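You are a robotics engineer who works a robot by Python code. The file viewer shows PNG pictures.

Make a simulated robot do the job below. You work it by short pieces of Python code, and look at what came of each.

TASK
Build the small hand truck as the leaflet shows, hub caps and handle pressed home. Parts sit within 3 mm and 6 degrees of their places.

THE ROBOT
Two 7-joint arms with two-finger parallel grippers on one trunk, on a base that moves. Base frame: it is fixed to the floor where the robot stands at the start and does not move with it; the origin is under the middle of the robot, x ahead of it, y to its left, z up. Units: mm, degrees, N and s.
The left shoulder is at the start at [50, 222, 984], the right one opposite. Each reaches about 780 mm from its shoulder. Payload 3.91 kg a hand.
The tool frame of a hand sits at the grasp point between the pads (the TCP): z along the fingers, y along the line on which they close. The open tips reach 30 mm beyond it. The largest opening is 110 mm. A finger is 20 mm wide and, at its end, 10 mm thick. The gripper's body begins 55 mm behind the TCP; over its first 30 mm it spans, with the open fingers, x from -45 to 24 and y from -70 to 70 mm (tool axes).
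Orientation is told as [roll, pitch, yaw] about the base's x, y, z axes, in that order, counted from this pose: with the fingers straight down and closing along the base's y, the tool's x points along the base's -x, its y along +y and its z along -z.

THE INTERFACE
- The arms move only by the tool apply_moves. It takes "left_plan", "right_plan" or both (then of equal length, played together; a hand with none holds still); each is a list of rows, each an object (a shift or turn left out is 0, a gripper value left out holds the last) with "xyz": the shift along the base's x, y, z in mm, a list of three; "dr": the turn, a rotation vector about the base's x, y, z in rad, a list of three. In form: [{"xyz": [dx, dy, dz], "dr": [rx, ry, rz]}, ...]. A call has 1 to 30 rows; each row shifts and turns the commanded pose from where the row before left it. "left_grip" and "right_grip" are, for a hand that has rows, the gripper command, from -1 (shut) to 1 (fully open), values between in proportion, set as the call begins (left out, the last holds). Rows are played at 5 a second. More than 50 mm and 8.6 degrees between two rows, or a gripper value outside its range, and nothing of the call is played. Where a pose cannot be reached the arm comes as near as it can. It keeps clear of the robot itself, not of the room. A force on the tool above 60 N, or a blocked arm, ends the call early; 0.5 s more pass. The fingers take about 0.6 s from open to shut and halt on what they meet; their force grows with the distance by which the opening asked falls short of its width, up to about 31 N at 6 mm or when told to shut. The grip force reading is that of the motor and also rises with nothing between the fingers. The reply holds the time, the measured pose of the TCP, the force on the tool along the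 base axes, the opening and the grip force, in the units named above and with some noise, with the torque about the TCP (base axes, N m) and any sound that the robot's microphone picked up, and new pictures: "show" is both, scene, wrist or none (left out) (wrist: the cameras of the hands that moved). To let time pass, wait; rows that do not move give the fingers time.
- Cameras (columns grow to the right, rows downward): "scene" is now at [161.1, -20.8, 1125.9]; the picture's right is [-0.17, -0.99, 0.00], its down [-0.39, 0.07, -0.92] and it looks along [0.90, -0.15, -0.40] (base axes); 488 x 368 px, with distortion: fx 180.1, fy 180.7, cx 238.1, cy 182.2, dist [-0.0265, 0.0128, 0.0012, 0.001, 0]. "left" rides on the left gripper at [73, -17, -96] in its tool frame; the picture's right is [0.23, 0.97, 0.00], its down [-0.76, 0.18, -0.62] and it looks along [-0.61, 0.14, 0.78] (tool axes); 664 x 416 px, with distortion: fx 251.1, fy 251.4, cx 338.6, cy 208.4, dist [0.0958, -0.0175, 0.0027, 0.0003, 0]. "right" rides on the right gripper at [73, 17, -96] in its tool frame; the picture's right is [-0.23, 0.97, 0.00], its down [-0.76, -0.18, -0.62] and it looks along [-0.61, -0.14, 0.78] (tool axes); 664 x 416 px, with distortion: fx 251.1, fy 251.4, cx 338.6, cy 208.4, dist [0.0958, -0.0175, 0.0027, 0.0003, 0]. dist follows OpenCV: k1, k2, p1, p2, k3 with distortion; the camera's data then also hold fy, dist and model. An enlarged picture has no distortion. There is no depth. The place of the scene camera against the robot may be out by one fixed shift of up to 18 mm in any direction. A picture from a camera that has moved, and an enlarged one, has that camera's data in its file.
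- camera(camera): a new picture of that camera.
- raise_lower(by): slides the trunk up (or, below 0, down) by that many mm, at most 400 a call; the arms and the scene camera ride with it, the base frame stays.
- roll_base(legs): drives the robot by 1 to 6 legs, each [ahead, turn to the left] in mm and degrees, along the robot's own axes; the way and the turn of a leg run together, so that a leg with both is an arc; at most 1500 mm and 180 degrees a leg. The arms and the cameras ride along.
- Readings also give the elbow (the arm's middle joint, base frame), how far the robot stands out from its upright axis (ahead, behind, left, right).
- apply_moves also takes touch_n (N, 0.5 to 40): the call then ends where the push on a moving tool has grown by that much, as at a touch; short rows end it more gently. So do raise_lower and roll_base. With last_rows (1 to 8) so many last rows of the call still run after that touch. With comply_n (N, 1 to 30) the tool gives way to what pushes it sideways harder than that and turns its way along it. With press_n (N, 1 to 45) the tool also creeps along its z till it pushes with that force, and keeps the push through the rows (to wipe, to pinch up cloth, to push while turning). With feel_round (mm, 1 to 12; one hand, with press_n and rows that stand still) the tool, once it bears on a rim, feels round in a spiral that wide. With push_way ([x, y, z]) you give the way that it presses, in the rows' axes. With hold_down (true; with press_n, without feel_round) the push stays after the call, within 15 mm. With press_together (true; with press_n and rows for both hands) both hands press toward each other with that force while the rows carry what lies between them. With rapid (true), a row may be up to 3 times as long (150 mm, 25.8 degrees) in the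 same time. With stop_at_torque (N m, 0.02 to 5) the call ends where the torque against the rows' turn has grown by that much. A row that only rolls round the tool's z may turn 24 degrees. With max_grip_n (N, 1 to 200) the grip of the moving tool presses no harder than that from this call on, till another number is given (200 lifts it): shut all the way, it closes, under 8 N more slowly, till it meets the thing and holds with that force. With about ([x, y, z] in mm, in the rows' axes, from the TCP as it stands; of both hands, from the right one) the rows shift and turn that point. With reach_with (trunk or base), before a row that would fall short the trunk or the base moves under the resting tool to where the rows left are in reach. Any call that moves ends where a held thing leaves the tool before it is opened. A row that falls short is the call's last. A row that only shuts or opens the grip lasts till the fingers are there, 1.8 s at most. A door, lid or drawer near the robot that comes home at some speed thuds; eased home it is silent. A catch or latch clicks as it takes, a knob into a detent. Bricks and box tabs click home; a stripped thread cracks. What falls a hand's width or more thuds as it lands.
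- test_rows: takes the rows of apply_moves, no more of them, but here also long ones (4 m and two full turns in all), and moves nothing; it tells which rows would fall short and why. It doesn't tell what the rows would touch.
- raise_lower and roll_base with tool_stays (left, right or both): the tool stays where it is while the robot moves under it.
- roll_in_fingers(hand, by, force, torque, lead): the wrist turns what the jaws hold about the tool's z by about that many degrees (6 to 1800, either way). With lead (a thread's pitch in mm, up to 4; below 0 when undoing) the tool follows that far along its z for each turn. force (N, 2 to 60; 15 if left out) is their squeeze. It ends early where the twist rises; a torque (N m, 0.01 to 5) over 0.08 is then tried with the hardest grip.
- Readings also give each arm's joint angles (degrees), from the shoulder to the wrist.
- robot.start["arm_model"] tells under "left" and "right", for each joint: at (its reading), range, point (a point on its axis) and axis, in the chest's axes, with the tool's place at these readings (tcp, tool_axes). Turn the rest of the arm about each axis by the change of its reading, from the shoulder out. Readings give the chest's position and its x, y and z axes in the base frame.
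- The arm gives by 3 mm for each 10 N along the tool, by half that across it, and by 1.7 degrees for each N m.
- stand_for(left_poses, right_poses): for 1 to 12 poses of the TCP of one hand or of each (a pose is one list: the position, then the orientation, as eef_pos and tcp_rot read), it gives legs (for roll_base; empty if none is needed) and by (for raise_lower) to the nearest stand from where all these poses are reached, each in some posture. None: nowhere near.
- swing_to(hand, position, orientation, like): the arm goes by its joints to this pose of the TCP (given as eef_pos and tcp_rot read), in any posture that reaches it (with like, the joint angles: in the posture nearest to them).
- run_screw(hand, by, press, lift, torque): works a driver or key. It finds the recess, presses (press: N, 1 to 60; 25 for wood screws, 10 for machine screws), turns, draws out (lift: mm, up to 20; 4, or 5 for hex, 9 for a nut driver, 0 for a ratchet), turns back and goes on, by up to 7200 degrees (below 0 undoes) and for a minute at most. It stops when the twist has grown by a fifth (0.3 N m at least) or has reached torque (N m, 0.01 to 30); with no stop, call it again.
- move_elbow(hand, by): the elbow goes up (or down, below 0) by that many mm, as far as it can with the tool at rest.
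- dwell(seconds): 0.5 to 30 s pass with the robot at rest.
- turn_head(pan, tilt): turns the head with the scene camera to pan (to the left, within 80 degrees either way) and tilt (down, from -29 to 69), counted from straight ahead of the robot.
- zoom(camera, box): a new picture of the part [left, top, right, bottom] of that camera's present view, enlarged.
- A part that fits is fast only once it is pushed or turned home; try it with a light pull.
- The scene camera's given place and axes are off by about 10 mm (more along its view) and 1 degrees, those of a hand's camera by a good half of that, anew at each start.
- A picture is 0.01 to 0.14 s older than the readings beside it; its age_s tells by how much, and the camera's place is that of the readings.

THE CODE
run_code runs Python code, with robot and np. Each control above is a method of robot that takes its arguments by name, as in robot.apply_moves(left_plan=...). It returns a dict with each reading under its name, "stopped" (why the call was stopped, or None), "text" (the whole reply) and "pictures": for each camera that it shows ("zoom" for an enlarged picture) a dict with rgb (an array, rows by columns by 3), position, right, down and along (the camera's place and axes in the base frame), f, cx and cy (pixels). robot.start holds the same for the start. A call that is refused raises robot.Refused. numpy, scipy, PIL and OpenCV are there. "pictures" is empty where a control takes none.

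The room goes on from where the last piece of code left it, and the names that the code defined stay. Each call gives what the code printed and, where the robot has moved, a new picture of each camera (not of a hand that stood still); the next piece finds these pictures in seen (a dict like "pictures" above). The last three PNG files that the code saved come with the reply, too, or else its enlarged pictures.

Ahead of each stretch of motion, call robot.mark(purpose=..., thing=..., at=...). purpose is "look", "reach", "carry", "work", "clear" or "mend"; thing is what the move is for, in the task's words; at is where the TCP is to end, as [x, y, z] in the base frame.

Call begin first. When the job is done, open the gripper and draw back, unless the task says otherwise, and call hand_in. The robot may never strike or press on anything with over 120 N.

Request:
begin()

```text
The code runs in /workdir/runs/start0.
time: 0.0
left_eef_pos: [340.6, 25.7, 1084.4]
left_tcp_rot: [0.0, 0.0, 0.0]
left_force: [0.1, -0.2, -0.5]
left_torque: [-0.02, -0.05, 0.03]
left_grip_width: 110.2
left_gripper_force: 0.0
left_joint angles: [121.7, 14.4, -71.8, 85.8, -58.1, 115.2, -96.2]
left_elbow: [295.2, 276.7, 1142.2]
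right_eef_pos: [312.8, -253.0, 1051.9]
right_tcp_rot: [0.2, 0.0, -0.1]
right_force: [-0.4, 0.5, 0.2]
right_torque: [-0.04, 0.02, 0.02]
right_grip_width: 110.0
right_gripper_force: 0.0
right_joint angles: [-8.4, 131.8, 41.6, 109.7, -40.9, 97.8, -137.6]
right_elbow: [96.5, -433.0, 1185.8]
trunk travel left (down, up): [-226.0, 257.0]
robot x, y, heading: [0.9, -0.4, 0.1]
stands out: [386.0, 293.0, 344.0, 510.0]
chest position: [1.7, 0.4, 983.3]
chest axes: [[1.0, 0.0, 0.0], [0.0, 1.0, 0.0], [0.0, 0.0, 1.0]]
head pan, tilt: [-9.7, 23.5]
at 0 s; pictures: scene, right, left
```

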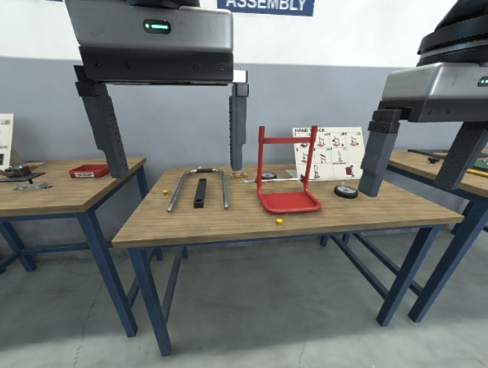

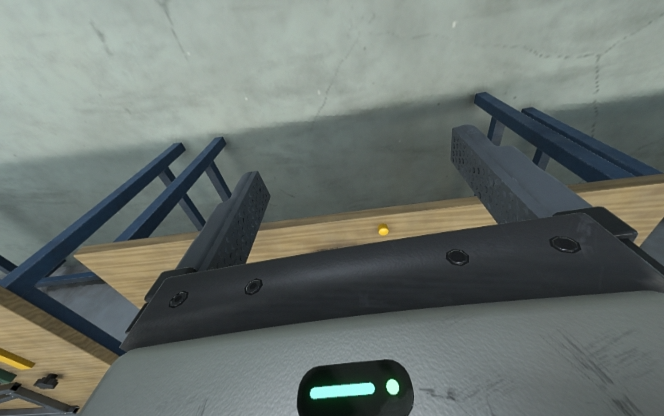

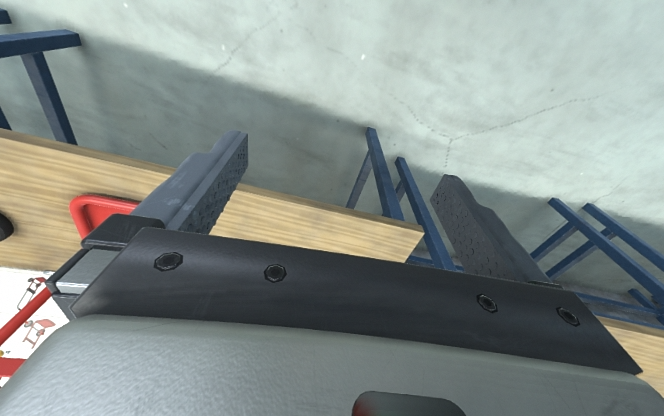

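```python
from PIL import Image
def save(p,name,scale=1):
    im=Image.fromarray(np.asarray(p['rgb']).astype(np.uint8))
    if scale!=1: im=im.resize((int(im.width*scale),int(im.height*scale)),Image.LANCZOS)
    im.save(name)
print(robot.start.keys())
print(robot.start['arm_model'])
z=robot.zoom(camera='scene',box=[285,120,370,185]); p=z['pictures']['zoom']; print({k:v for k,v in p.items() if k!='rgb'},p['rgb'].shape); save(p,'a.png')
z=robot.zoom(camera='scene',box=[150,140,270,230]); save(z['pictures']['zoom'],'b.png')
z=robot.zoom(camera='scene',box=[235,115,385,235]); save(z['pictures']['zoom'],'c.png')
```

```text
dict_keys(['stopped', 'text', 'time', 'left_eef_pos', 'left_tcp_rot', 'left_force', 'left_torque', 'left_grip_width', 'left_gripper_force', 'left_joint angles', 'left_elbow', 'right_eef_pos', 'right_tcp_rot', 'right_force', 'right_torque', 'right_grip_width', 'right_gripper_force', 'right_joint angles', 'right_elbow', 'trunk travel left (down, up)', 'robot x, y, heading', 'stands out', 'chest position', 'chest axes', 'head pan, tilt', 'pictures', 'arm_model'])
{'left': {'at': [121.67, 14.41, -71.84, 85.83, -58.05, 115.16, -96.17], 'range': [[-66.0, 170.0], [-23.0, 147.0], [-147.0, 147.0], [2.0, 144.0], [-164.0, 164.0], [-115.0, 115.0], [-172.0, 172.0]], 'point': [[50.0, 157.8, 0.0], [50.0, 222.2, 0.0], [123.6, 244.5, 45.4], [296.1, 277.9, 159.1], [321.5, 201.3, 207.9], [340.6, 25.1, 291.2], [340.6, 25.0, 236.2]], 'axis': [[0.0, -1.0, 0.0], [-0.525, 0.0, 0.8511], [-0.8244, -0.2488, -0.5084], [0.5648, -0.3018, -0.768], [-0.0976, 0.8998, -0.4253], [0.9942, 0.1077, -0.0001], [0.0001, 0.0002, 1.0]], 'slides': [False, False, False, False, False, False, False], 'tcp': [340.5, 25.0, 101.2], 'tool_axes': [[-1.0, -0.0002, 0.0001], [-0.0002, 1.0, -0.0002], [-0.0001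, -0.0002, -1.0]]}, 'right': {'at': [-8.39, 131.76, 41.63, 109.7, -40.87, 97.8, -137.57], 'range': [[-66.0, 170.0], [-23.0, 147.0], [-147.0, 147.0], [2.0, 144.0], [-164.0, 164.0], [-115.0, 115.0], [-172.0, 172.0]], 'point': [[50.0, -157.8, 0.0], [50.0, -222.2, 0.0], [58.7, -288.8, 58.8], [95.2, -435.4, 203.7], [169.9, -384.9, 231.3], [313.1, -254.1, 258.0], [313.2, -254.0, 203.0]], 'axis': [[0.0, -1.0, 0.0], [-0.9893, 0.0, 0.146], [0.0972, -0.746, 0.6588], [-0.5758, 0.4978, 0.6486], [0.7315, 0.668, 0.1367], [-0.6744, 0.7384, 0.0005], [0.0004, 0.001, -1.0]], 'slides': [False, False, False, False, False, False, False], 'tcp': [313.2, -253.9, 68.0], 'tool_axes': [[-1.0, 0.0003, -0.0004], [0.0003, 1.0, 0.001], [0.0004, 0.001, -1.0]]}}
{'position': array([ 161.1,  -20.8, 1125.9]), 'right': array([-0.1691, -0.9856,  0.    ]), 'down': array([-0.3937,  0.0675, -0.9168]), 'along': array([ 0.9036, -0.155 , -0.3994]), 'f': 1017.6, 'cx': -265.4, 'cy': 355.7, 'age_s': 0.09} (372, 488, 3)
at 0 s; pictures: a.png, b.png, c.png
```

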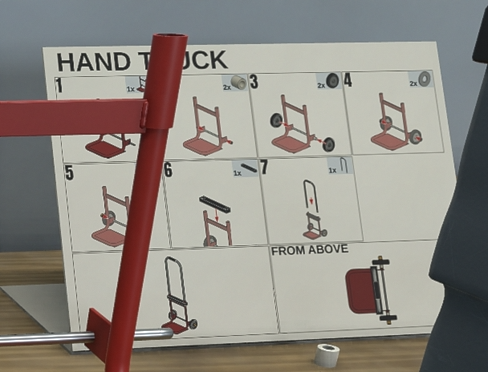

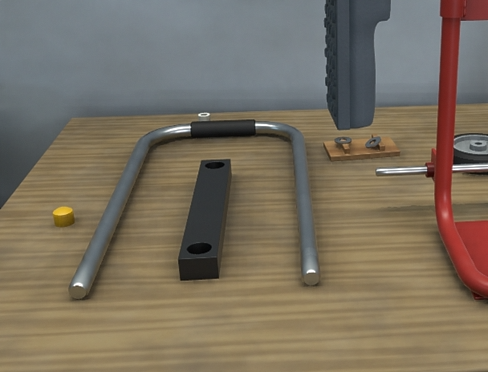

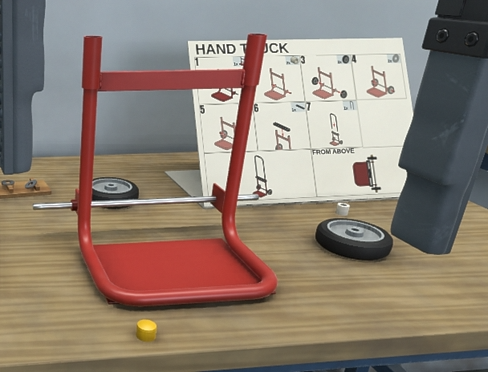

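```python
def zoom(cam,box,name=None,scale=1):
    z=robot.zoom(camera=cam,box=[float(b) for b in box]); p=z['pictures']['zoom']
    if name: save(p,name,scale)
    return p
zoom('scene',[292,128,332,158],'a.png',2)
zoom('scene',[326,128,366,158],'b.png',2)
zoom('scene',[296,145,350,185],'c.png',2)
```

```text
at 0 s; pictures: a.png, b.png, c.png
```

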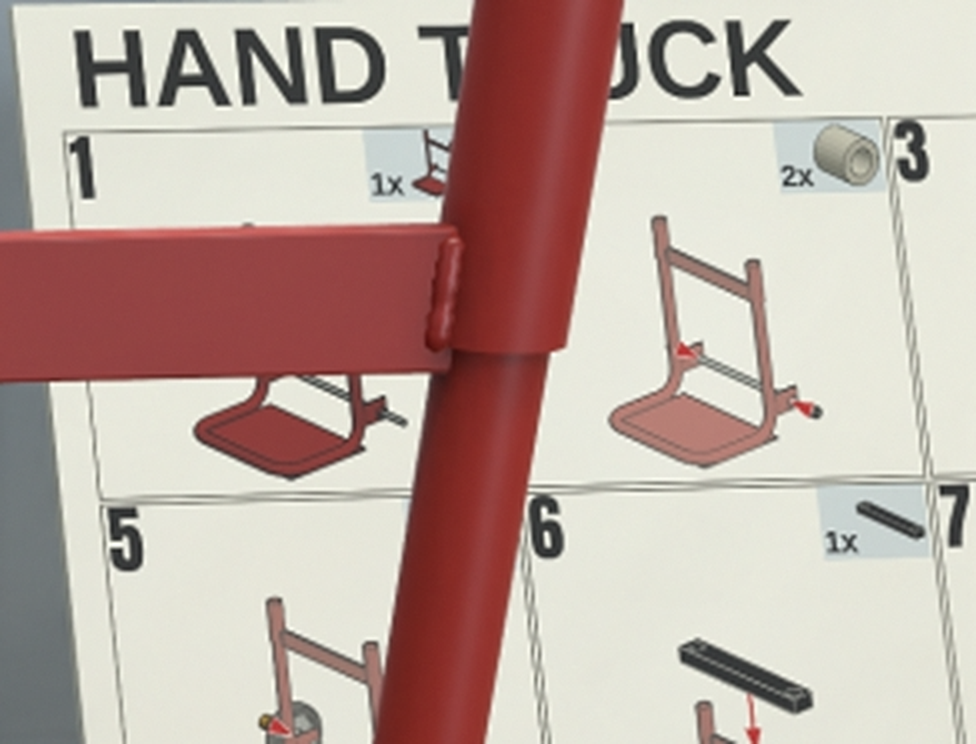

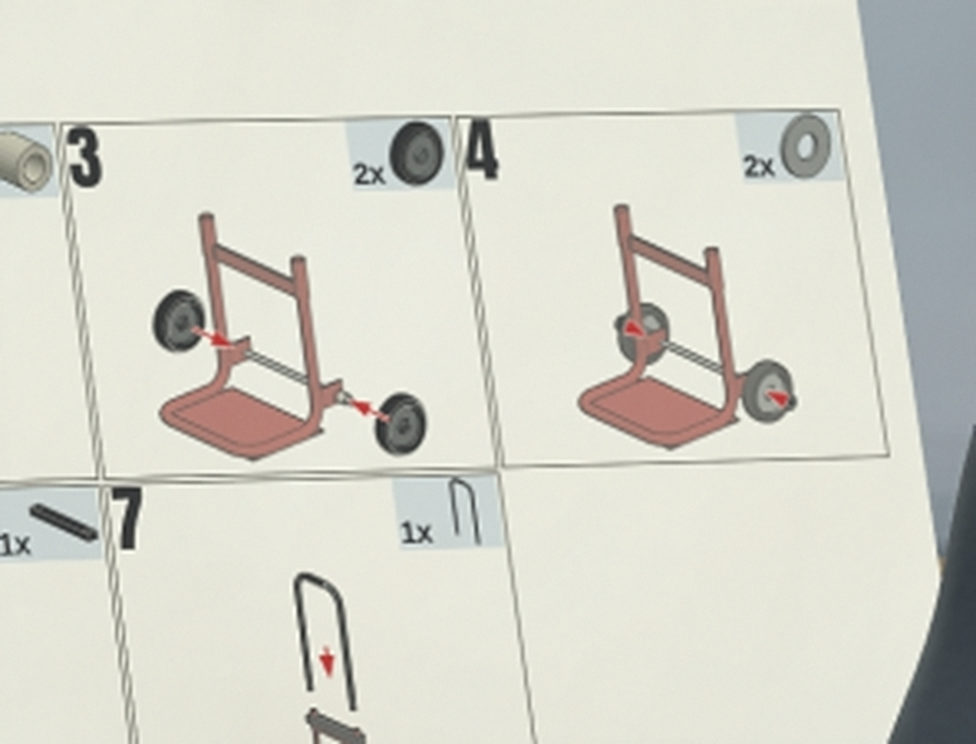

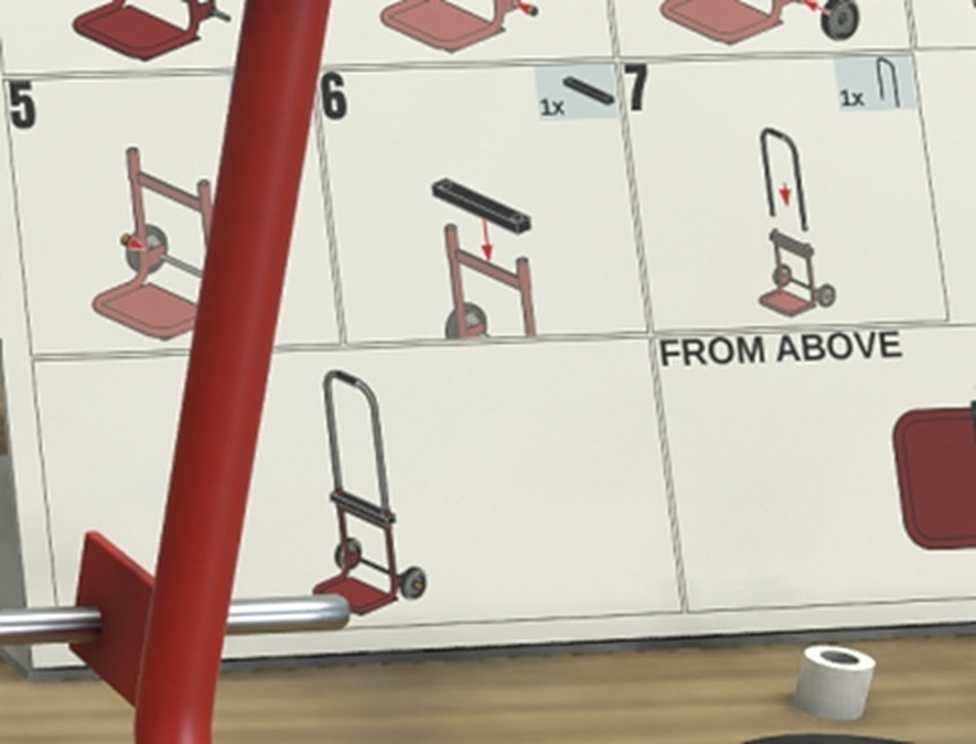

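```python
zoom('scene',[325,155,365,185],'a.png',2)
zoom('scene',[222,160,262,190],'b.png',2)
zoom('scene',[180,155,220,185],'c.png',2)
```

```text
at 0 s; pictures: a.png, b.png, c.png
```

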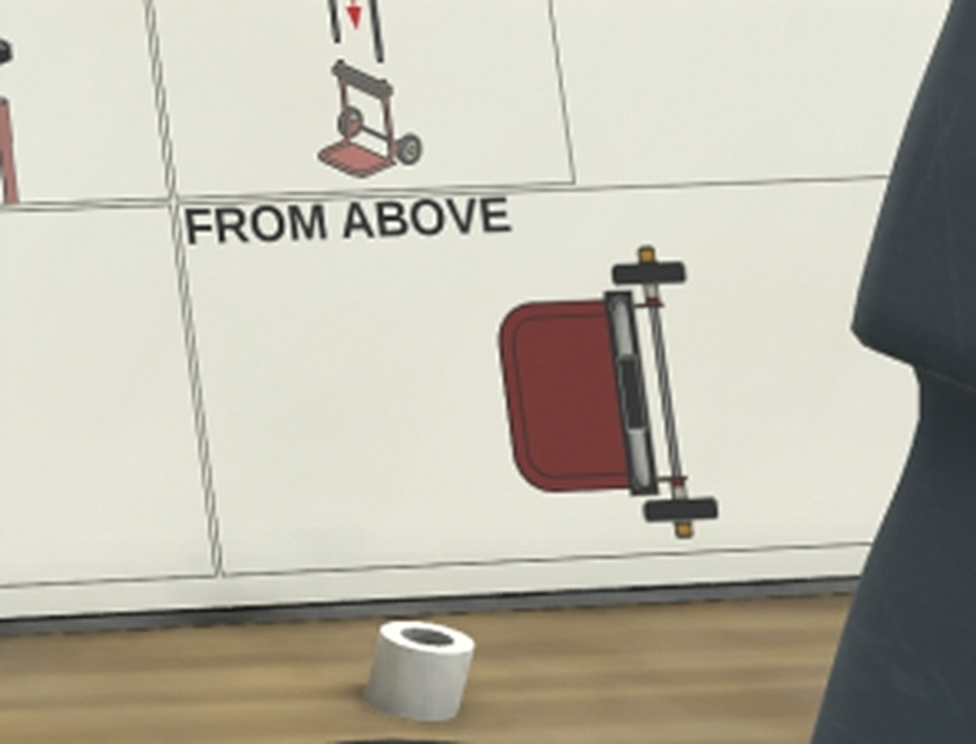

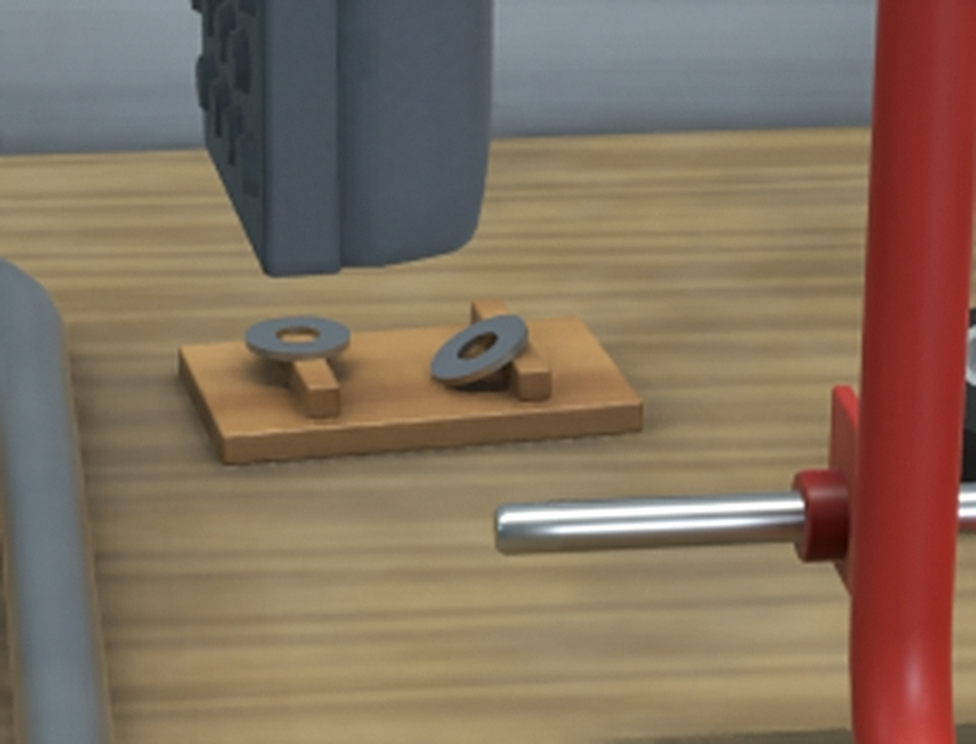

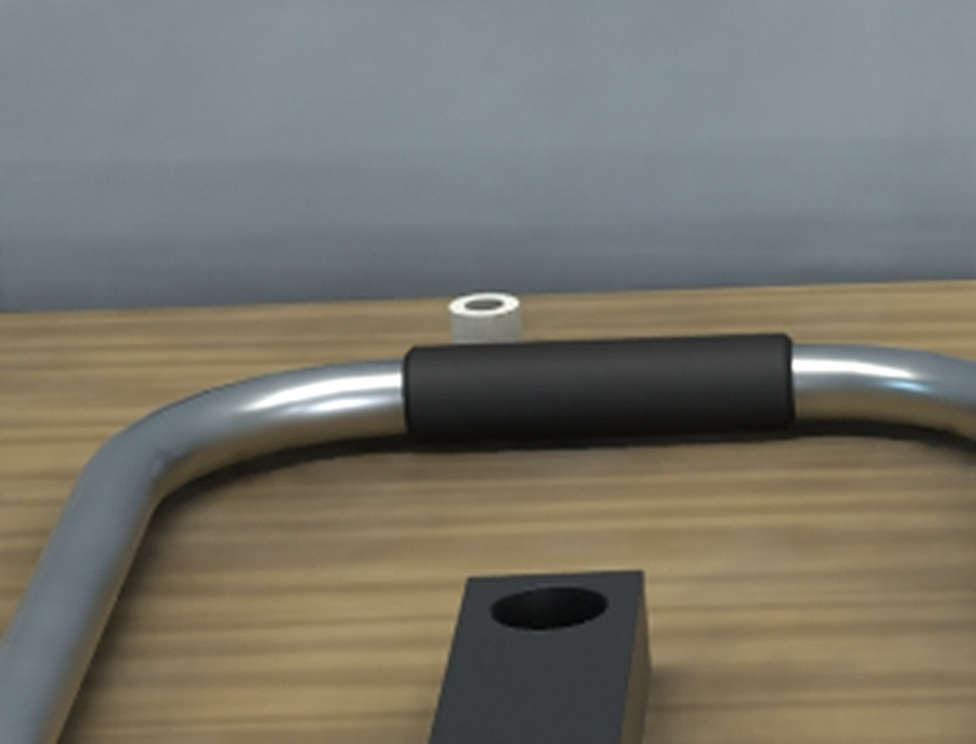

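```python
import cv2
from scipy.spatial.transform import Rotation as Rot
np.set_printoptions(precision=2,suppress=True,linewidth=160)
def ray(p,uv):
    fx=p['f']; fy=p.get('fy',fx)
    K=np.array([[fx,0,p['cx']],[0,fy,p['cy']],[0,0,1.]])
    d=np.array(p.get('dist',[0,0,0,0,0]),float)
    xy=cv2.undistortPointsIter(np.array([[uv]],float),K,d,None,None,(3,100,1e-9))[0,0]
    v=xy[0]*np.array(p['right'])+xy[1]*np.array(p['down'])+np.array(p['along'])
    return np.array(p['position'],float),v/np.linalg.norm(v)
def proj(p,P):
    P=np.atleast_2d(np.array(P,float))-p['position']
    C=np.stack([P@p['right'],P@p['down'],P@p['along']],1)
    fx=p['f']; fy=p.get('fy',fx)
    K=np.array([[fx,0,p['cx']],[0,fy,p['cy']],[0,0,1.]])
    d=np.array(p.get('dist',[0,0,0,0,0]),float)
    uv,_=cv2.projectPoints(C,np.zeros(3),np.zeros(3),K,d)
    return uv[:,0]
def onz(p,uv,z):
    o,v=ray(p,uv); return o+v*(z-o[2])/v[2]
def tri(obs):
    A=np.zeros((3,3));b=np.zeros(3);rs=[]
    for p,uv in obs:
        o,v=ray(p,uv);M=np.eye(3)-np.outer(v,v);A+=M;b+=M@o;rs.append((o,M))
    X=np.linalg.solve(A,b)
    return X,[round(float(np.linalg.norm(M@(X-o))),2) for o,M in rs]
S0=robot.start['pictures']
for k in S0: print(k,{a:b for a,b in S0[k].items() if a!='rgb'})
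print(tri([(S0['scene'],(279,221.5)),(S0['right'],(383,230))]))
print(tri([(S0['scene'],(112,241)),(S0['left'],(424,229))]))
print(tri([(S0['scene'],(463,216)),(S0['right'],(74,254))]))
zr=zoom('right',[343,205,423,255],'a.png')
zs=zoom('scene',[259,206,299,236],'b.png',2)
zw=zoom('scene',[326,176,366,206],'c.png',2)
```

```text
scene {'position': array([ 161.1,  -20.8, 1125.9]), 'right': array([-0.17, -0.99,  0.  ]), 'down': array([-0.39,  0.07, -0.92]), 'along': array([ 0.9 , -0.15, -0.4 ]), 'f': 180.1, 'cx': 238.1, 'cy': 182.2, 'fy': 180.7, 'dist': array([-0.03,  0.01,  0.  ,  0.  ,  0.  ]), 'model': 'radial', 'age_s': 0.09}
right {'position': array([ 240.5, -237.8, 1146. ]), 'right': array([0.23, 0.97, 0.  ]), 'down': array([ 0.76, -0.18,  0.62]), 'along': array([ 0.61, -0.14, -0.78]), 'f': 251.1, 'cx': 338.6, 'cy': 208.4, 'fy': 251.4, 'dist': array([ 0.1 , -0.02,  0.  ,  0.  ,  0.  ]), 'model': 'radial', 'age_s': 0.091}
left {'position': array([ 268.1,    8.8, 1179.2]), 'right': array([-0.23,  0.97,  0.  ]), 'down': array([0.76, 0.18, 0.62]), 'along': array([ 0.61,  0.14, -0.78]), 'f': 251.1, 'cx': 338.6, 'cy': 208.4, 'fy': 251.4, 'dist': array([ 0.1 , -0.02,  0.  ,  0.  ,  0.  ]), 'model': 'radial', 'age_s': 0.078}
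(array([ 601.46, -229.23,  782.88]), [3.93, 3.93])
(array([566.15, 244.51, 809.76]), [8.28, 8.28])
(array([ 505.95, -805.84,  802.23]), [6.19, 6.19])
at 0 s; pictures: a.png, b.png, c.png
```

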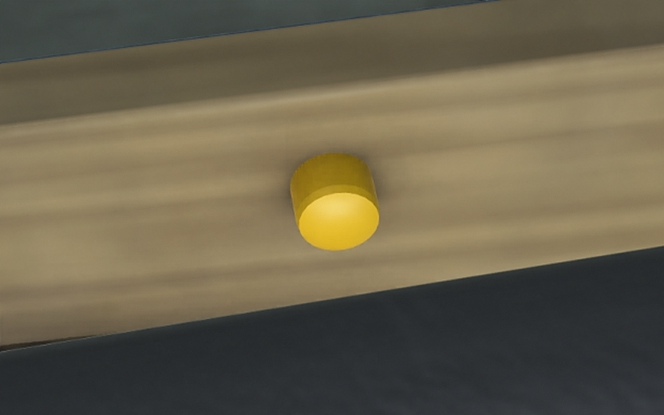

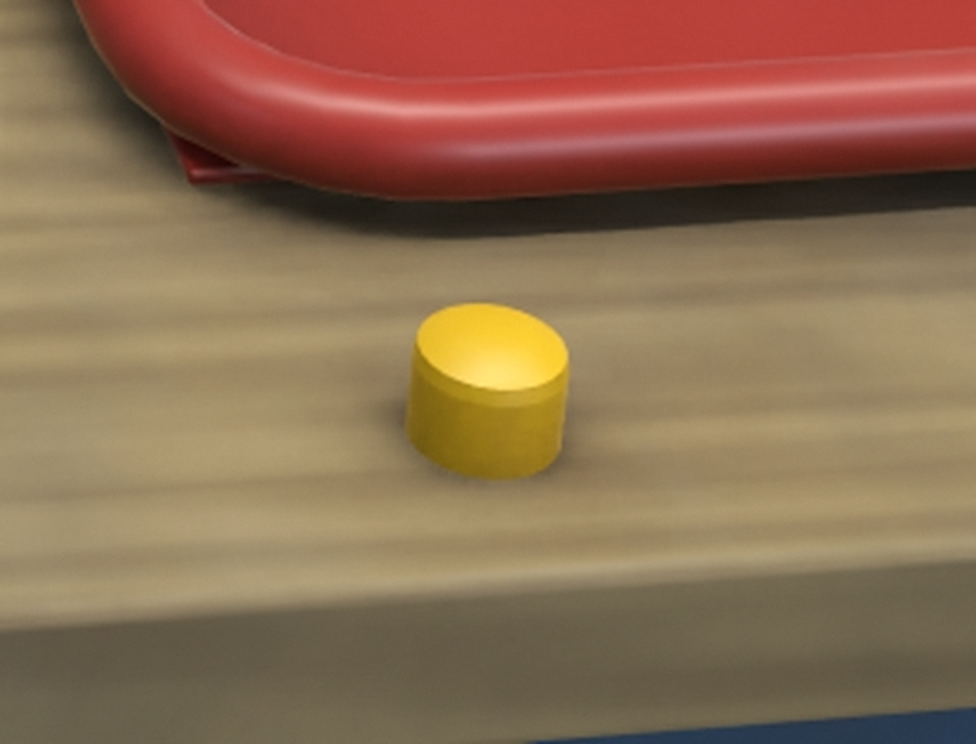

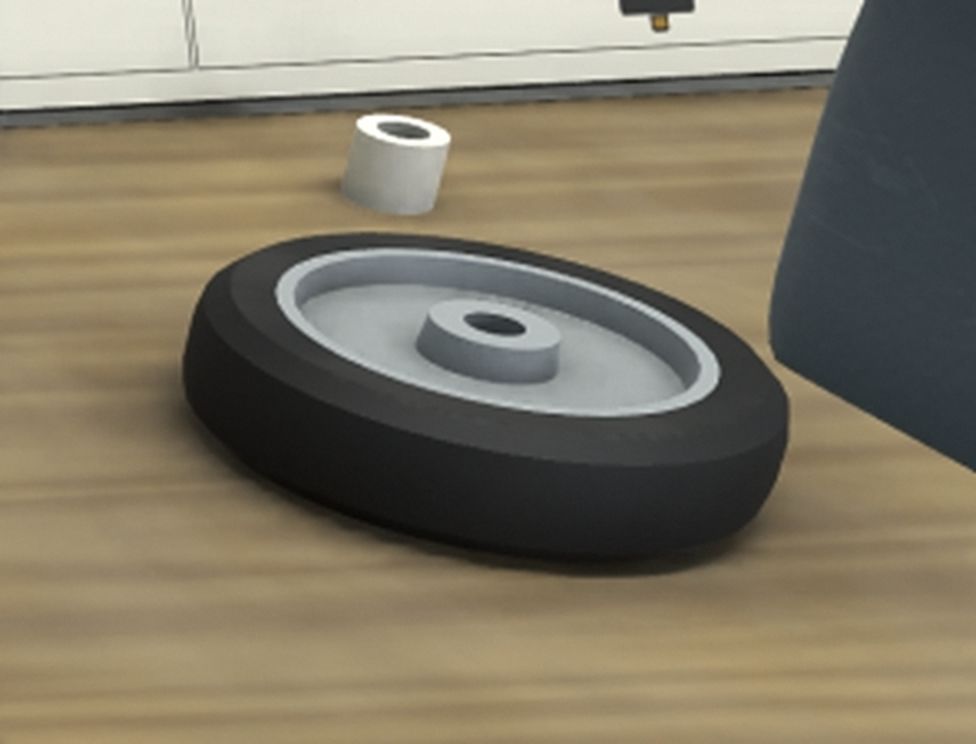

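```python
sc=S0['scene']
print(tri([(zr,(339,221)),(zs,(492/2,347/2))]))
print('leg',onz(sc,(166,355),0),onz(sc,(383,326),0))
Z=780
pts={'cFL':((112,241),0),'cFR':((463,216),0),'cBL':((167,169),0),'capR':((279,221),15),'capL':((165.5,191.5),15),'wheelR':((346.2,189.2),22),'wheelB':((269.5,174),22),'spR':((342.5,181.3),18),'spL':((199.8,167.4),18),
'wash1':((234.2,173.6),16),'wash2':((241.7,174),12),'hlegL':((169.5,210),8),'hlegR':((226.3,206.5),8),'grip':((204.5,170.8),10),'barN':((199,200),20),'barF':((202.5,179.5),20),'toeL':((266.8,213.4),0),'leafL':((297.5,182),0),'leafR':((360,179),0)}
for k,(uv,h) in pts.items(): print(k,onz(sc,uv,Z+h))
save(sc,'a.png',3)
```

```text
(array([ 599.61, -228.71,  789.78]), [4.17, 4.17])
leg [679.29 251.35   0.  ] [ 608.62 -914.06    0.  ]
cFL [602.51 258.75 780.  ]
cFR [ 535.96 -857.71  780.  ]
cBL [1202.92  220.17  780.  ]
capR [ 594.13 -223.05  795.  ]
capL [866.31 162.82 795.  ]
wheelR [ 746.92 -577.78  802.  ]
wheelB [ 968.73 -319.57  802.  ]
spR [ 832.1  -627.69  798.  ]
spL [1144.46   29.3   798.  ]
wash1 [1019.81 -147.72  796.  ]
wash2 [1017.89 -186.7   792.  ]
hlegL [728.06 124.58 788.  ]
hlegR [718.16 -73.35 788.  ]
grip [1105.65    3.73  790.  ]
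barN [760.98  23.14 800.  ]
barF [958.02  12.27 800.  ]
toeL [ 662.6  -207.14  780.  ]
leafL [ 897.8  -438.32  780.  ]
leafR [ 880.48 -769.93  780.  ]
at 0 s; pictures: a.png
```

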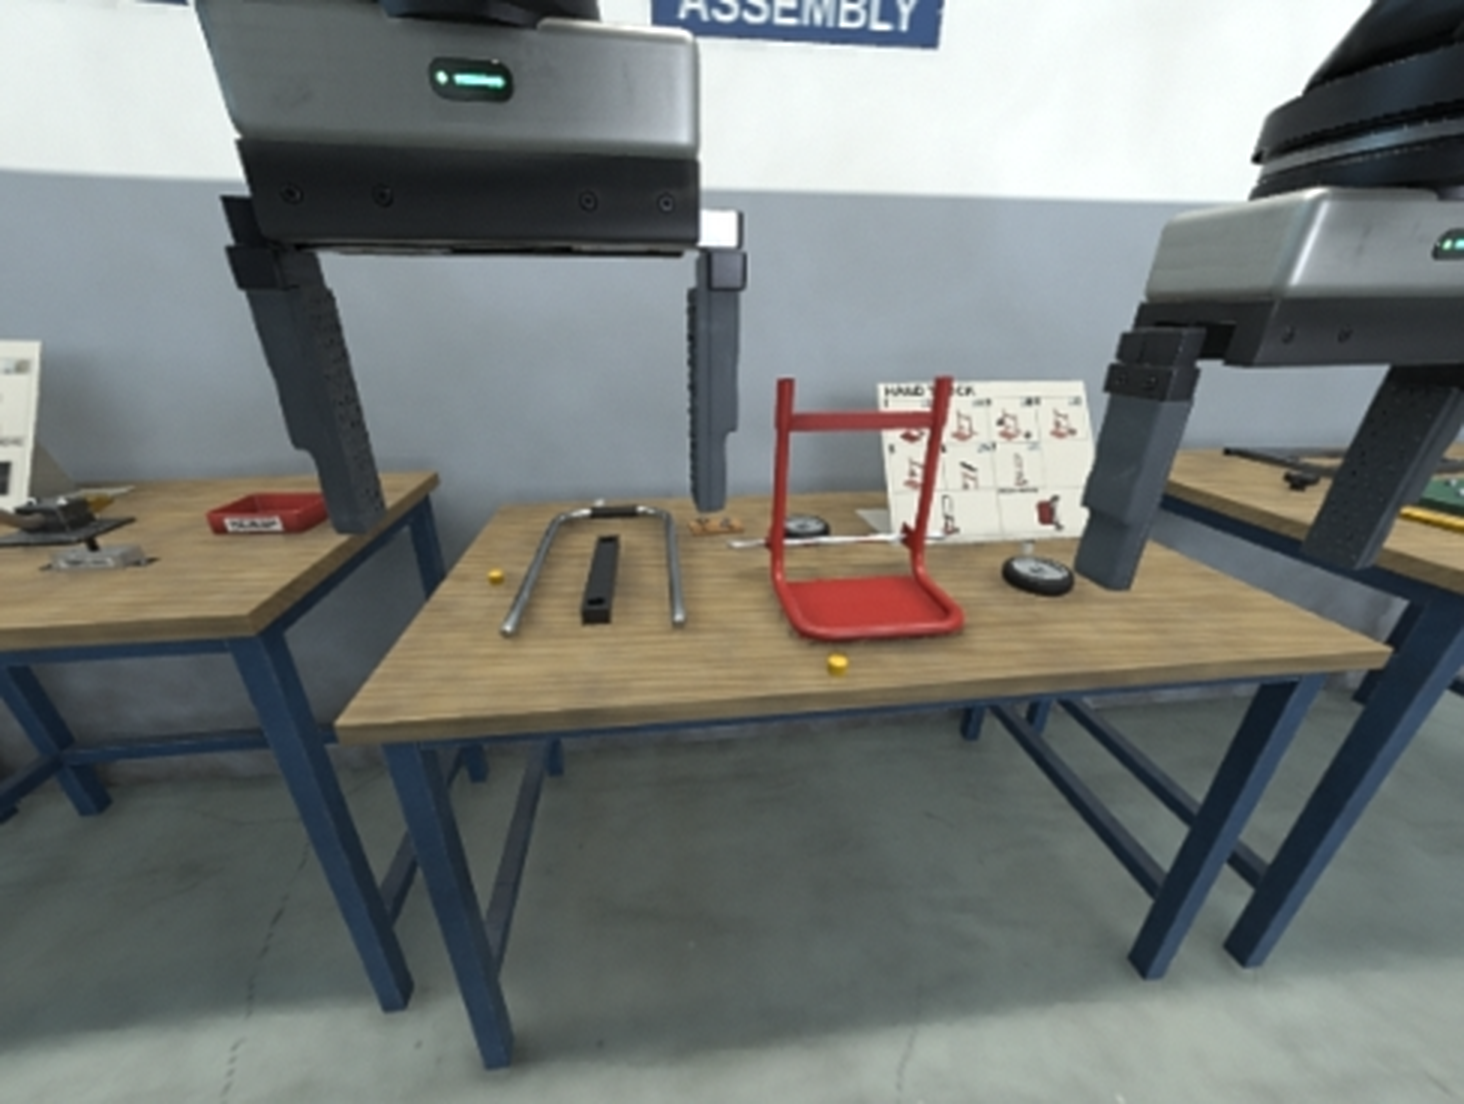

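```python
ALL={}  # name -> (picture, readings)
def grab(cam,box,name,file=None,scale=1):
    z=robot.zoom(camera=cam,box=[float(b) for b in box]) if box is not None else robot.camera(camera=cam)
    p=z['pictures']['zoom' if box is not None else cam]; p['cam']=cam; p['state']=dict(LAST); ALL[name]=p
    if file: save(p,file,scale)
    return p
LAST={k:v for k,v in robot.start.items() if k not in('pictures','arm_model')}
# keep sharp tiles of the start view for later triangulation
for i,x0 in enumerate(range(100,480,76)):
    for j,y0 in enumerate([120,160,195]):
        grab('scene',[x0,y0,min(x0+80,488),y0+60],f's0_{i}_{j}')
grab('scene',[200,60,280,180],'s0_lf'); grab('scene',[340,100,488,210],'s0_rf'); grab('scene',[60,60,160,185],'s0_lf2')
z=robot.camera(camera='scene'); print(z.keys())
print(robot.stand_for(left_poses=[[1220,35,790,0,0,0]]))
print(robot.stand_for(left_poses=[[1220,35,790,0,-45,0]]))
print(robot.stand_for(left_poses=[[1100,-150,790,0,0,0]]))
robot.mark(purpose='look',thing='table edge and own base',at=list(LAST['left_eef_pos']))
r=robot.turn_head(pan=0,tilt=62); print(r['text']); save(r['pictures']['scene'],'a.png',2)
print({a:b for a,b in r['pictures']['scene'].items() if a!='rgb'})
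```

```text
dict_keys(['stopped', 'text', 'taken', 'pictures'])
{'stopped': None, 'text': 'legs: None\nby: None', 'legs': None, 'by': None, 'pictures': {}}
{'stopped': None, 'text': 'legs: [[375.0, 0.0], [0.0, -60.0]]\nby: 0.0', 'legs': [[375.0, 0.0], [0.0, -60.0]], 'by': 0.0, 'pictures': {}}
{'stopped': None, 'text': 'legs: [[0.0, -31.0], [437.3, 0.0], [0.0, -29.0]]\nby: 0.0', 'legs': [[0.0, -31.0], [437.3, 0.0], [0.0, -29.0]], 'by': 0.0, 'pictures': {}}
time: 1.3
left_eef_pos: [340.7, 25.7, 1084.4]
left_tcp_rot: [0.0, 0.0, 0.0]
left_force: [-0.1, 1.0, 0.4]
left_torque: [-0.02, 0.0, -0.02]
left_grip_width: 110.2
left_gripper_force: 0.2
left_joint angles: [121.7, 14.4, -71.8, 85.8, -58.1, 115.2, -96.2]
left_elbow: [295.2, 276.7, 1142.2]
right_eef_pos: [312.8, -253.0, 1051.9]
right_tcp_rot: [0.2, 0.0, -0.1]
right_force: [0.1, -0.4, -0.4]
right_torque: [0.02, 0.0, 0.0]
right_grip_width: 110.0
right_gripper_force: 0.1
right_joint angles: [-8.4, 131.8, 41.6, 109.7, -40.9, 97.8, -137.6]
right_elbow: [96.5, -433.0, 1185.8]
trunk travel left (down, up): [-226.0, 257.0]
robot x, y, heading: [0.9, -0.4, 0.1]
stands out: [386.0, 293.0, 344.0, 510.0]
chest position: [1.7, 0.4, 983.3]
chest axes: [[1.0, 0.0, 0.0], [0.0, 1.0, 0.0], [0.0, 0.0, 1.0]]
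head pan, tilt: [-2.9, 50.3]
cut short: leg 1
{'position': array([ 137.7,   -5. , 1073.3]), 'right': array([-0.05, -1.  ,  0.  ]), 'down': array([-0.77,  0.04, -0.64]), 'along': array([ 0.64, -0.03, -0.77]), 'f': 180.1, 'cx': 238.1, 'cy': 182.2, 'fy': 180.7, 'dist': array([-0.03,  0.01,  0.  ,  0.  ,  0.  ]), 'model': 'radial', 'age_s': 0.064}
at 1 s; pictures: scene, a.png
```

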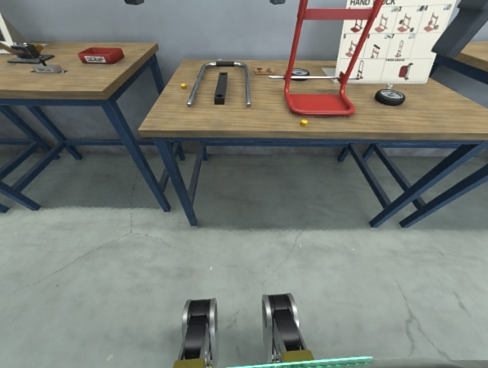

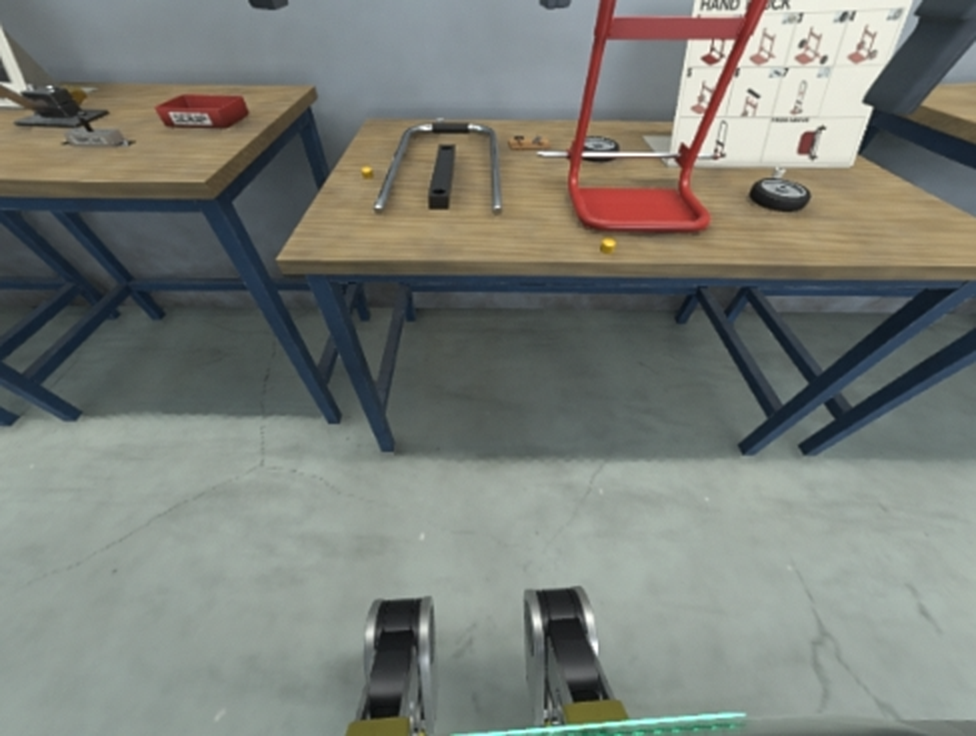

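```python
def upd(r):
    for k,v in r.items():
        if k not in('pictures','arm_model'): LAST[k]=v
    return r
upd(r)
for i,x0 in enumerate(range(130,440,76)):
    for j,y0 in enumerate([0,45,90]):
        grab('scene',[x0,y0,min(x0+80,488),y0+60],f's1_{i}_{j}')
AM=robot.start['arm_model']
R0=np.diag([-1.,1,-1])
def rpy2R(rpy): return Rot.from_euler('xyz',rpy,degrees=True).as_matrix()@R0
def R2rpy(R): return Rot.from_matrix(R@R0).as_euler('xyz',degrees=True)
def rotm(a,t):
    a=np.asarray(a,float);a=a/np.linalg.norm(a);K=np.array([[0,-a[2],a[1]],[a[2],0,-a[0]],[-a[1],a[0],0]]);t=np.radians(t)
    return np.eye(3)+np.sin(t)*K+(1-np.cos(t))*K@K
MOD={h:{k:np.array(v,float) for k,v in AM[h].items()} for h in AM}
def fk(h,q):
    m=MOD[h];R=np.eye(3);t=np.zeros(3);P=[];A=[]
    for i in range(7):
        p=m['point'][i];a=m['axis'][i];P.append(R@p+t);A.append(R@a)
        Ri=rotm(a,q[i]-m['at'][i]);t=t+R@(p-Ri@p);R=R@Ri
    return R@m['tcp']+t,R@m['tool_axes'].T,np.array(P),np.array(A)
for h in MOD:
    p,R,P,A=fk(h,np.zeros(7));print(h,p,'\n',R,'\n',np.hstack([P,A]))
a=Image.fromarray(ALL['s0_2_0']['rgb']);b=Image.fromarray(ALL['s0_2_1']['rgb'])
save(ALL['s0_2_0'],'a.png',2);save(ALL['s0_2_1'],'b.png',2);save(ALL['s1_2_1'],'c.png',2)
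```

```text
left [  49.65  222.32 -775.61] 
 [[-1.  0. -0.]
 [ 0.  1.  0.]
 [ 0.  0. -1.]] 
 [[  50.    157.8     0.      0.     -1.      0.  ]
 [  50.    222.2     0.      1.      0.     -0.  ]
 [  50.    222.28  -89.31    0.      0.      1.  ]
 [  69.99  222.25 -297.63   -0.     -1.     -0.  ]
 [  49.93  222.27 -389.78    0.      0.      1.  ]
 [  49.87  222.28 -585.61   -0.     -1.     -0.  ]
 [  49.77  222.29 -640.61    0.     -0.      1.  ]]
right [  49.9  -222.18 -775.57] 
 [[-1. -0. -0.]
 [-0.  1.  0.]
 [ 0.  0. -1.]] 
 [[  50.   -157.8     0.      0.     -1.      0.  ]
 [  50.   -222.2     0.     -1.      0.      0.  ]
 [  50.01 -222.18  -89.27   -0.      0.     -1.  ]
 [  70.   -222.16 -297.64    0.     -1.     -0.  ]
 [  49.98 -222.18 -389.79   -0.      0.     -1.  ]
 [  50.04 -222.19 -585.57    0.     -1.     -0.  ]
 [  49.95 -222.16 -640.57   -0.      0.     -1.  ]]
at 1 s; pictures: a.png, b.png, c.png
```

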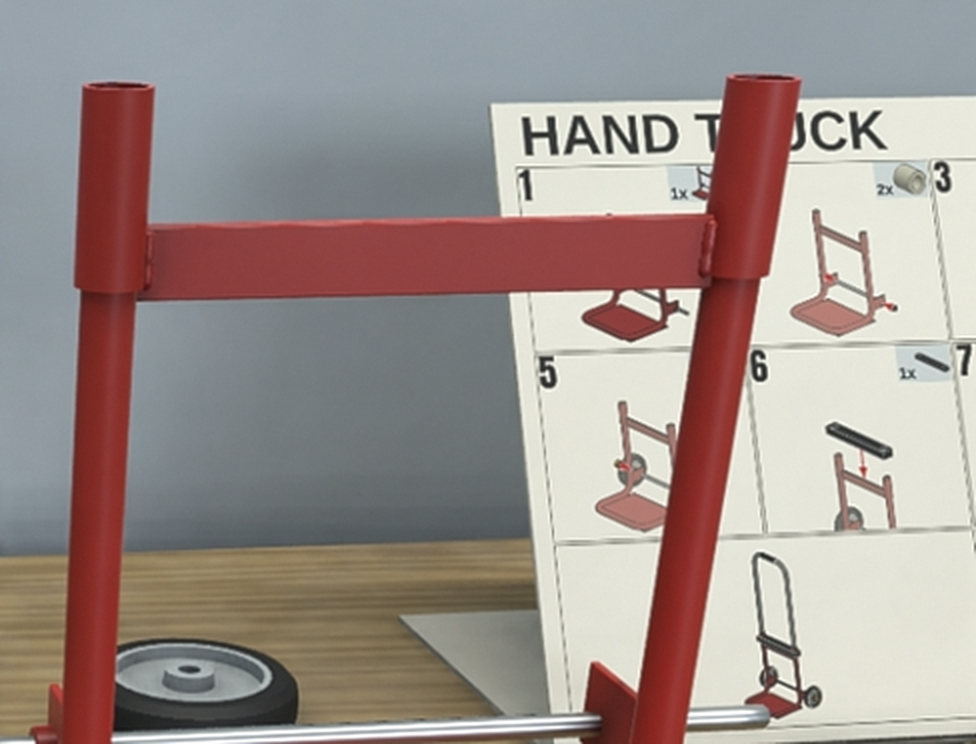

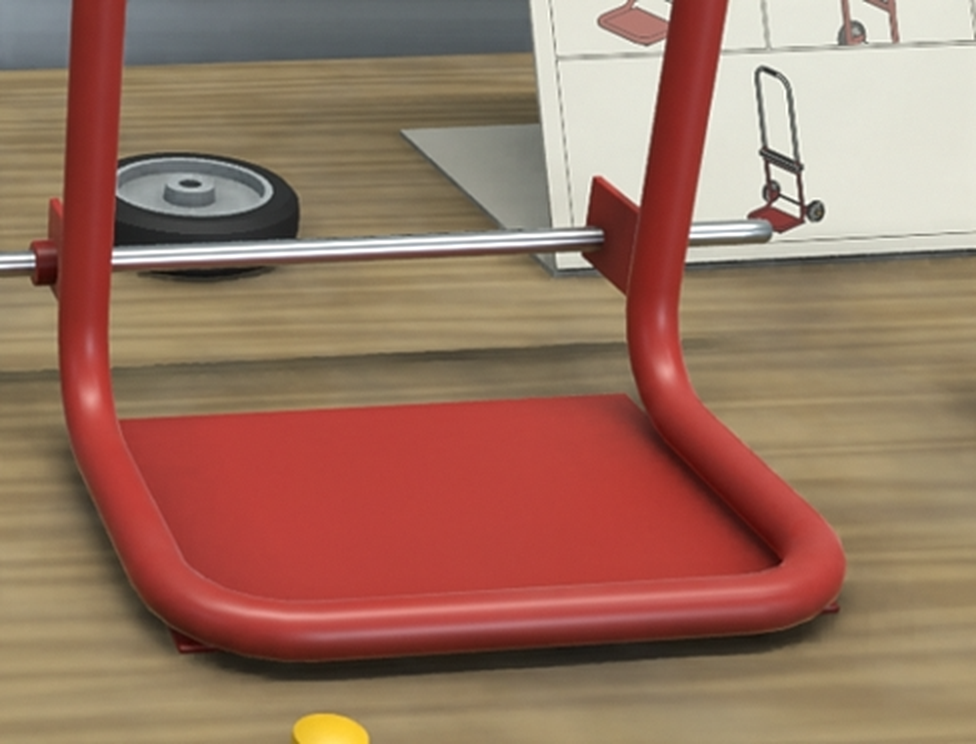

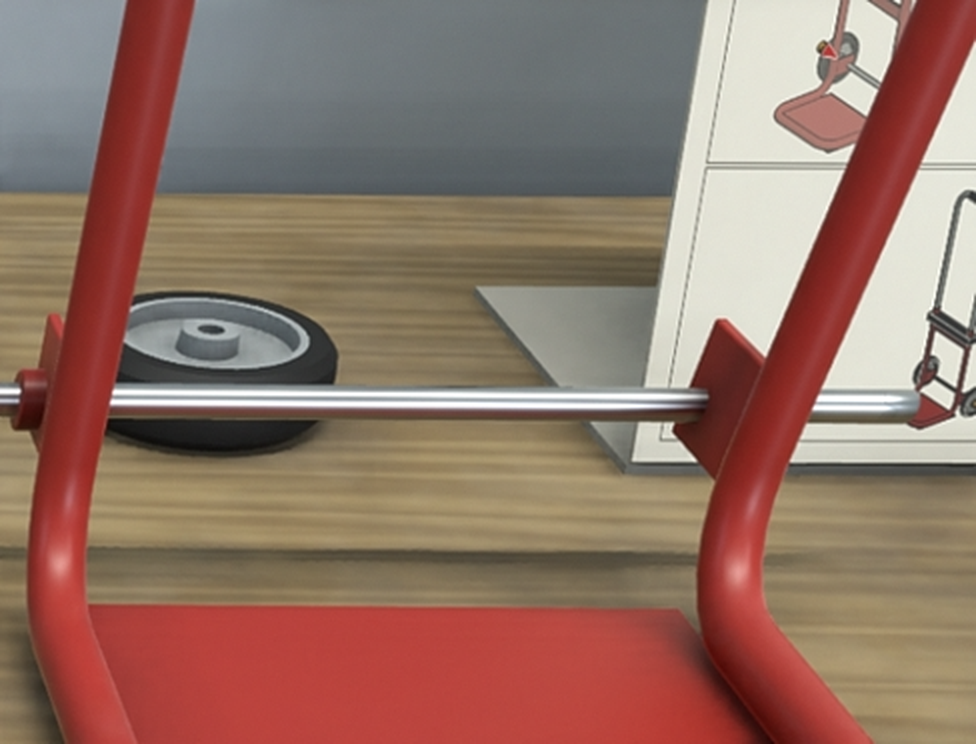

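```python
A=ALL
h=lambda u,v:(u/2-.25,v/2-.25)
print('hubB',tri([(A['s0_2_1'],h(190,184)),(A['s1_2_1'],h(211,329))]))
print('bracketR top',tri([(A['s0_2_1'],h(598,177)),(A['s1_2_1'],h(722,319))]))
print('bracketL top',tri([(A['s0_2_1'],h(55,199)),(A['s1_2_1'],h(54,314))]))
print('leaf foot back',tri([(A['s0_2_1'],h(401,130)),(A['s1_2_1'],h(474,287))]))
print('leaf foot front',tri([(A['s0_2_1'],h(553,276)),(A['s1_2_1'],h(624,473))]))
print('plate back R',tri([(A['s0_2_1'],h(627,394)),(A['s1_2_1'],h(678,609))]))
print('axle R',tri([(A['s0_2_1'],h(769,230)),(A['s1_2_1'],h(917,406))]))
for Z in(750,765,780):
    print(Z,onz(A['s0_2_1'],h(627,394),Z+3),onz(A['s0_2_1'],h(180,651),Z),onz(A['s0_2_1'],h(838,610),Z),onz(A['s0_2_1'],h(553,276),Z))
s1=r['pictures']['scene']
print(onz(s1,(194,225.5),0),onz(s1,(374.5,227.5),0),onz(s1,(199,300),350),onz(s1,(199,300),450))
```

```text
hubB (array([1136.15, -369.04,  733.48]), [0.84, 0.84])
bracketR top (array([ 993.38, -505.75,  782.06]), [1.22, 1.22])
bracketL top (array([ 995.95, -259.4 ,  786.99]), [0.82, 0.82])
leaf foot back (array([1290.23, -549.92,  697.01]), [1.48, 1.48])
leaf foot front (array([1077.  , -538.58,  696.22]), [1.11, 1.11])
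plate back R (array([ 933.71, -498.98,  705.12]), [1.75, 1.75])
axle R (array([ 982.82, -586.88,  755.39]), [0.86, 0.86])
750 [ 845.11 -445.96  753.  ] [ 708.79 -224.3   750.  ] [ 695.88 -439.02  750.  ] [ 961.89 -474.62  750.  ]
765 [ 817.59 -428.86  768.  ] [ 686.93 -216.18  765.  ] [ 674.54 -422.34  765.  ] [ 929.93 -456.51  765.  ]
780 [ 790.08 -411.76  783.  ] [ 665.08 -208.05  780.  ] [ 653.2  -405.65  780.  ] [ 897.98 -438.4   780.  ]
[678.74 253.37   0.  ] [ 603.92 -911.03    0.  ] [224.99 124.2  350.  ] [212.93 106.34 450.  ]
at 1 s; pictures: none, as the robot has not moved
```

```python
for hh in MOD: MOD[hh]['axis']/=np.linalg.norm(MOD[hh]['axis'],axis=1)[:,None]
def Rz(t): return rotm([0,0,1],t)
def Ry(t): return rotm([0,1,0],t)
def Rx(t): return rotm([1,0,0],t)
def wrap(a): return (a+180)%360-180
LIM=MOD['left']['range']
def ik_all(hand,p,R,n=72):
    "p,R in chest frame; analytic, all swivel angles. returns list of q"
    s=1 if hand=='left' else -1
    M=np.diag([1.,s,1]); p=M@p; R=M@R@M   # mirror to left
    S=np.array([50,222.2,0]); W=p-190*R[:,2]; d=W-S; L=np.linalg.norm(d)
    u=np.array([20,0,-297.6]); f=np.array([-20,0,-288.]); lu,lf=np.linalg.norm(u),np.linalg.norm(f)
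    c=(L*L-lu*lu-lf*lf)/(2*lu*lf)
    if abs(c)>1: return []
    q4=np.degrees(np.arccos(c)+np.arctan2(20,297.6)+np.arctan2(20,288))
    w0=u+Ry(-q4)@f; a=w0/L;b=d/L; ax=np.cross(a,b)
    Rb=rotm(ax,np.degrees(np.arctan2(np.linalg.norm(ax),a@b)))
    out=[]
    for sw in np.arange(0,360,360/n):
        Rs=rotm(b,sw)@Rb
        e=Rot.from_matrix(Rs).as_euler('YXZ',degrees=True)
        Rw=(Rs@Ry(-q4)).T@R@R0
        g=Rot.from_matrix(Rw).as_euler('ZYZ',degrees=True)
        for e_ in (e,np.array([e[0]+180,180-e[1],e[2]+180])):
            for g_ in (g,np.array([g[0]+180,-g[1],g[2]+180])):
                q=wrap(np.array([-e_[0],e_[1],e_[2],q4,g_[0],-g_[1],g_[2]]))
                if np.all(q>LIM[:,0]-.5) and np.all(q<LIM[:,1]+.5): out.append(q)
    return out
def margin(q): return np.min(np.minimum(q-LIM[:,0],LIM[:,1]-q))
def tochest(st,p,R):
    Rb=Rz(st[2]); return Rb.T@(np.array(p,float)-[st[0],st[1],st[3]]),Rb.T@R
def best(hand,st,p,R,sign=1):
    qs=[q for q in ik_all(hand,*tochest(st,p,R),n=36) if q[5]*sign>0]
    if not qs: return None
    q=max(qs,key=margin); return q
import warnings; warnings.filterwarnings('ignore')
for hh in MOD:
    p,R,_,_=fk(hh,MOD[hh]['at']); qs=ik_all(hh,p,R,360); print(min(qs,key=lambda q:np.abs(q-MOD[hh]['at']).sum()))
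def Rpick(yaw,al): return Rz(yaw)@Ry(-al)@R0   # fingers lean by al toward heading yaw; camera on the under side for al>0
def Rins(side,be,camup=True,psi=-3.4):
    s=1 if side=='left' else -1
    R=Rz(psi-s*90)@Ry(-(90-be))@R0
    return R@Rz(180) if camup else R
for dz in (0,100,200):
    st=(380,-310,-3.4,983+dz)
    for be in(30,45):
        for cu in (True,False):
            print(dz,be,cu,best('left',st,[893,-150,815],Rins('left',be,cu)),best('left',st,[893,-150,815],Rins('left',be,cu),-1))
```

```text
[121.43  14.34 -71.51  85.83 -58.25 115.38 -96.02]
[  -8.2   131.89   41.34  109.71  -40.77   97.67 -137.73]
0 30 True [ 76.74  54.78 -83.71  79.04 -36.87  66.13 -82.82] [ 57.66  50.1  -52.87  79.04 124.67 -75.44 106.63]
0 30 False [ 76.74  54.78 -83.71  79.04 -36.87  66.13  97.18] [ 57.66  50.1  -52.87  79.04 124.67 -75.44 -73.37]
0 45 True [ 91.5   53.14 -98.62  82.97 -45.11  64.14 -73.36] [ 70.34  51.44 -66.58  82.97 117.07 -75.02 115.04]
0 45 False [ 91.5   53.14 -98.62  82.97 -45.11  64.14 106.64] [ 70.34  51.44 -66.58  82.97 117.07 -75.02 -64.96]
100 30 True [ 64.55  49.53 -82.25  70.13 -37.44  63.75 -94.71] [ 49.05  45.32 -54.25  70.13 123.06 -72.29  93.8 ]
100 30 False [ 64.55  49.53 -82.25  70.13 -37.44  63.75  85.29] [ 49.05  45.32 -54.25  70.13 123.06 -72.29 -86.2 ]
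100 45 True [ 67.8   49.78 -80.82  77.12 -57.42  63.13 -77.96] [ 58.85  48.04 -66.17  77.12 113.5  -68.71 105.29]
100 45 False [ 67.8   49.78 -80.82  77.12 -57.42  63.13 102.04] [ 58.85  48.04 -66.17  77.12 113.5  -68.71 -74.71]
200 30 True [  61.26   39.28  -95.35   51.46  -23.71   63.45 -113.55] [ 41.43  33.8  -47.03  51.46 115.42 -75.59  79.72]
200 30 False [ 61.26  39.28 -95.35  51.46 -23.71  63.45  66.45] [  41.43   33.8   -47.03   51.46  115.42  -75.59 -100.28]
200 45 True [ 57.98  42.17 -81.02  63.3  -56.16  59.17 -90.95] [ 51.34  40.8  -68.05  63.3  113.97 -63.84  91.97]
200 45 False [ 57.98  42.17 -81.02  63.3  -56.16  59.17  89.05] [ 51.34  40.8  -68.05  63.3  113.97 -63.84 -88.03]
at 1 s; pictures: none, as the robot has not moved
```

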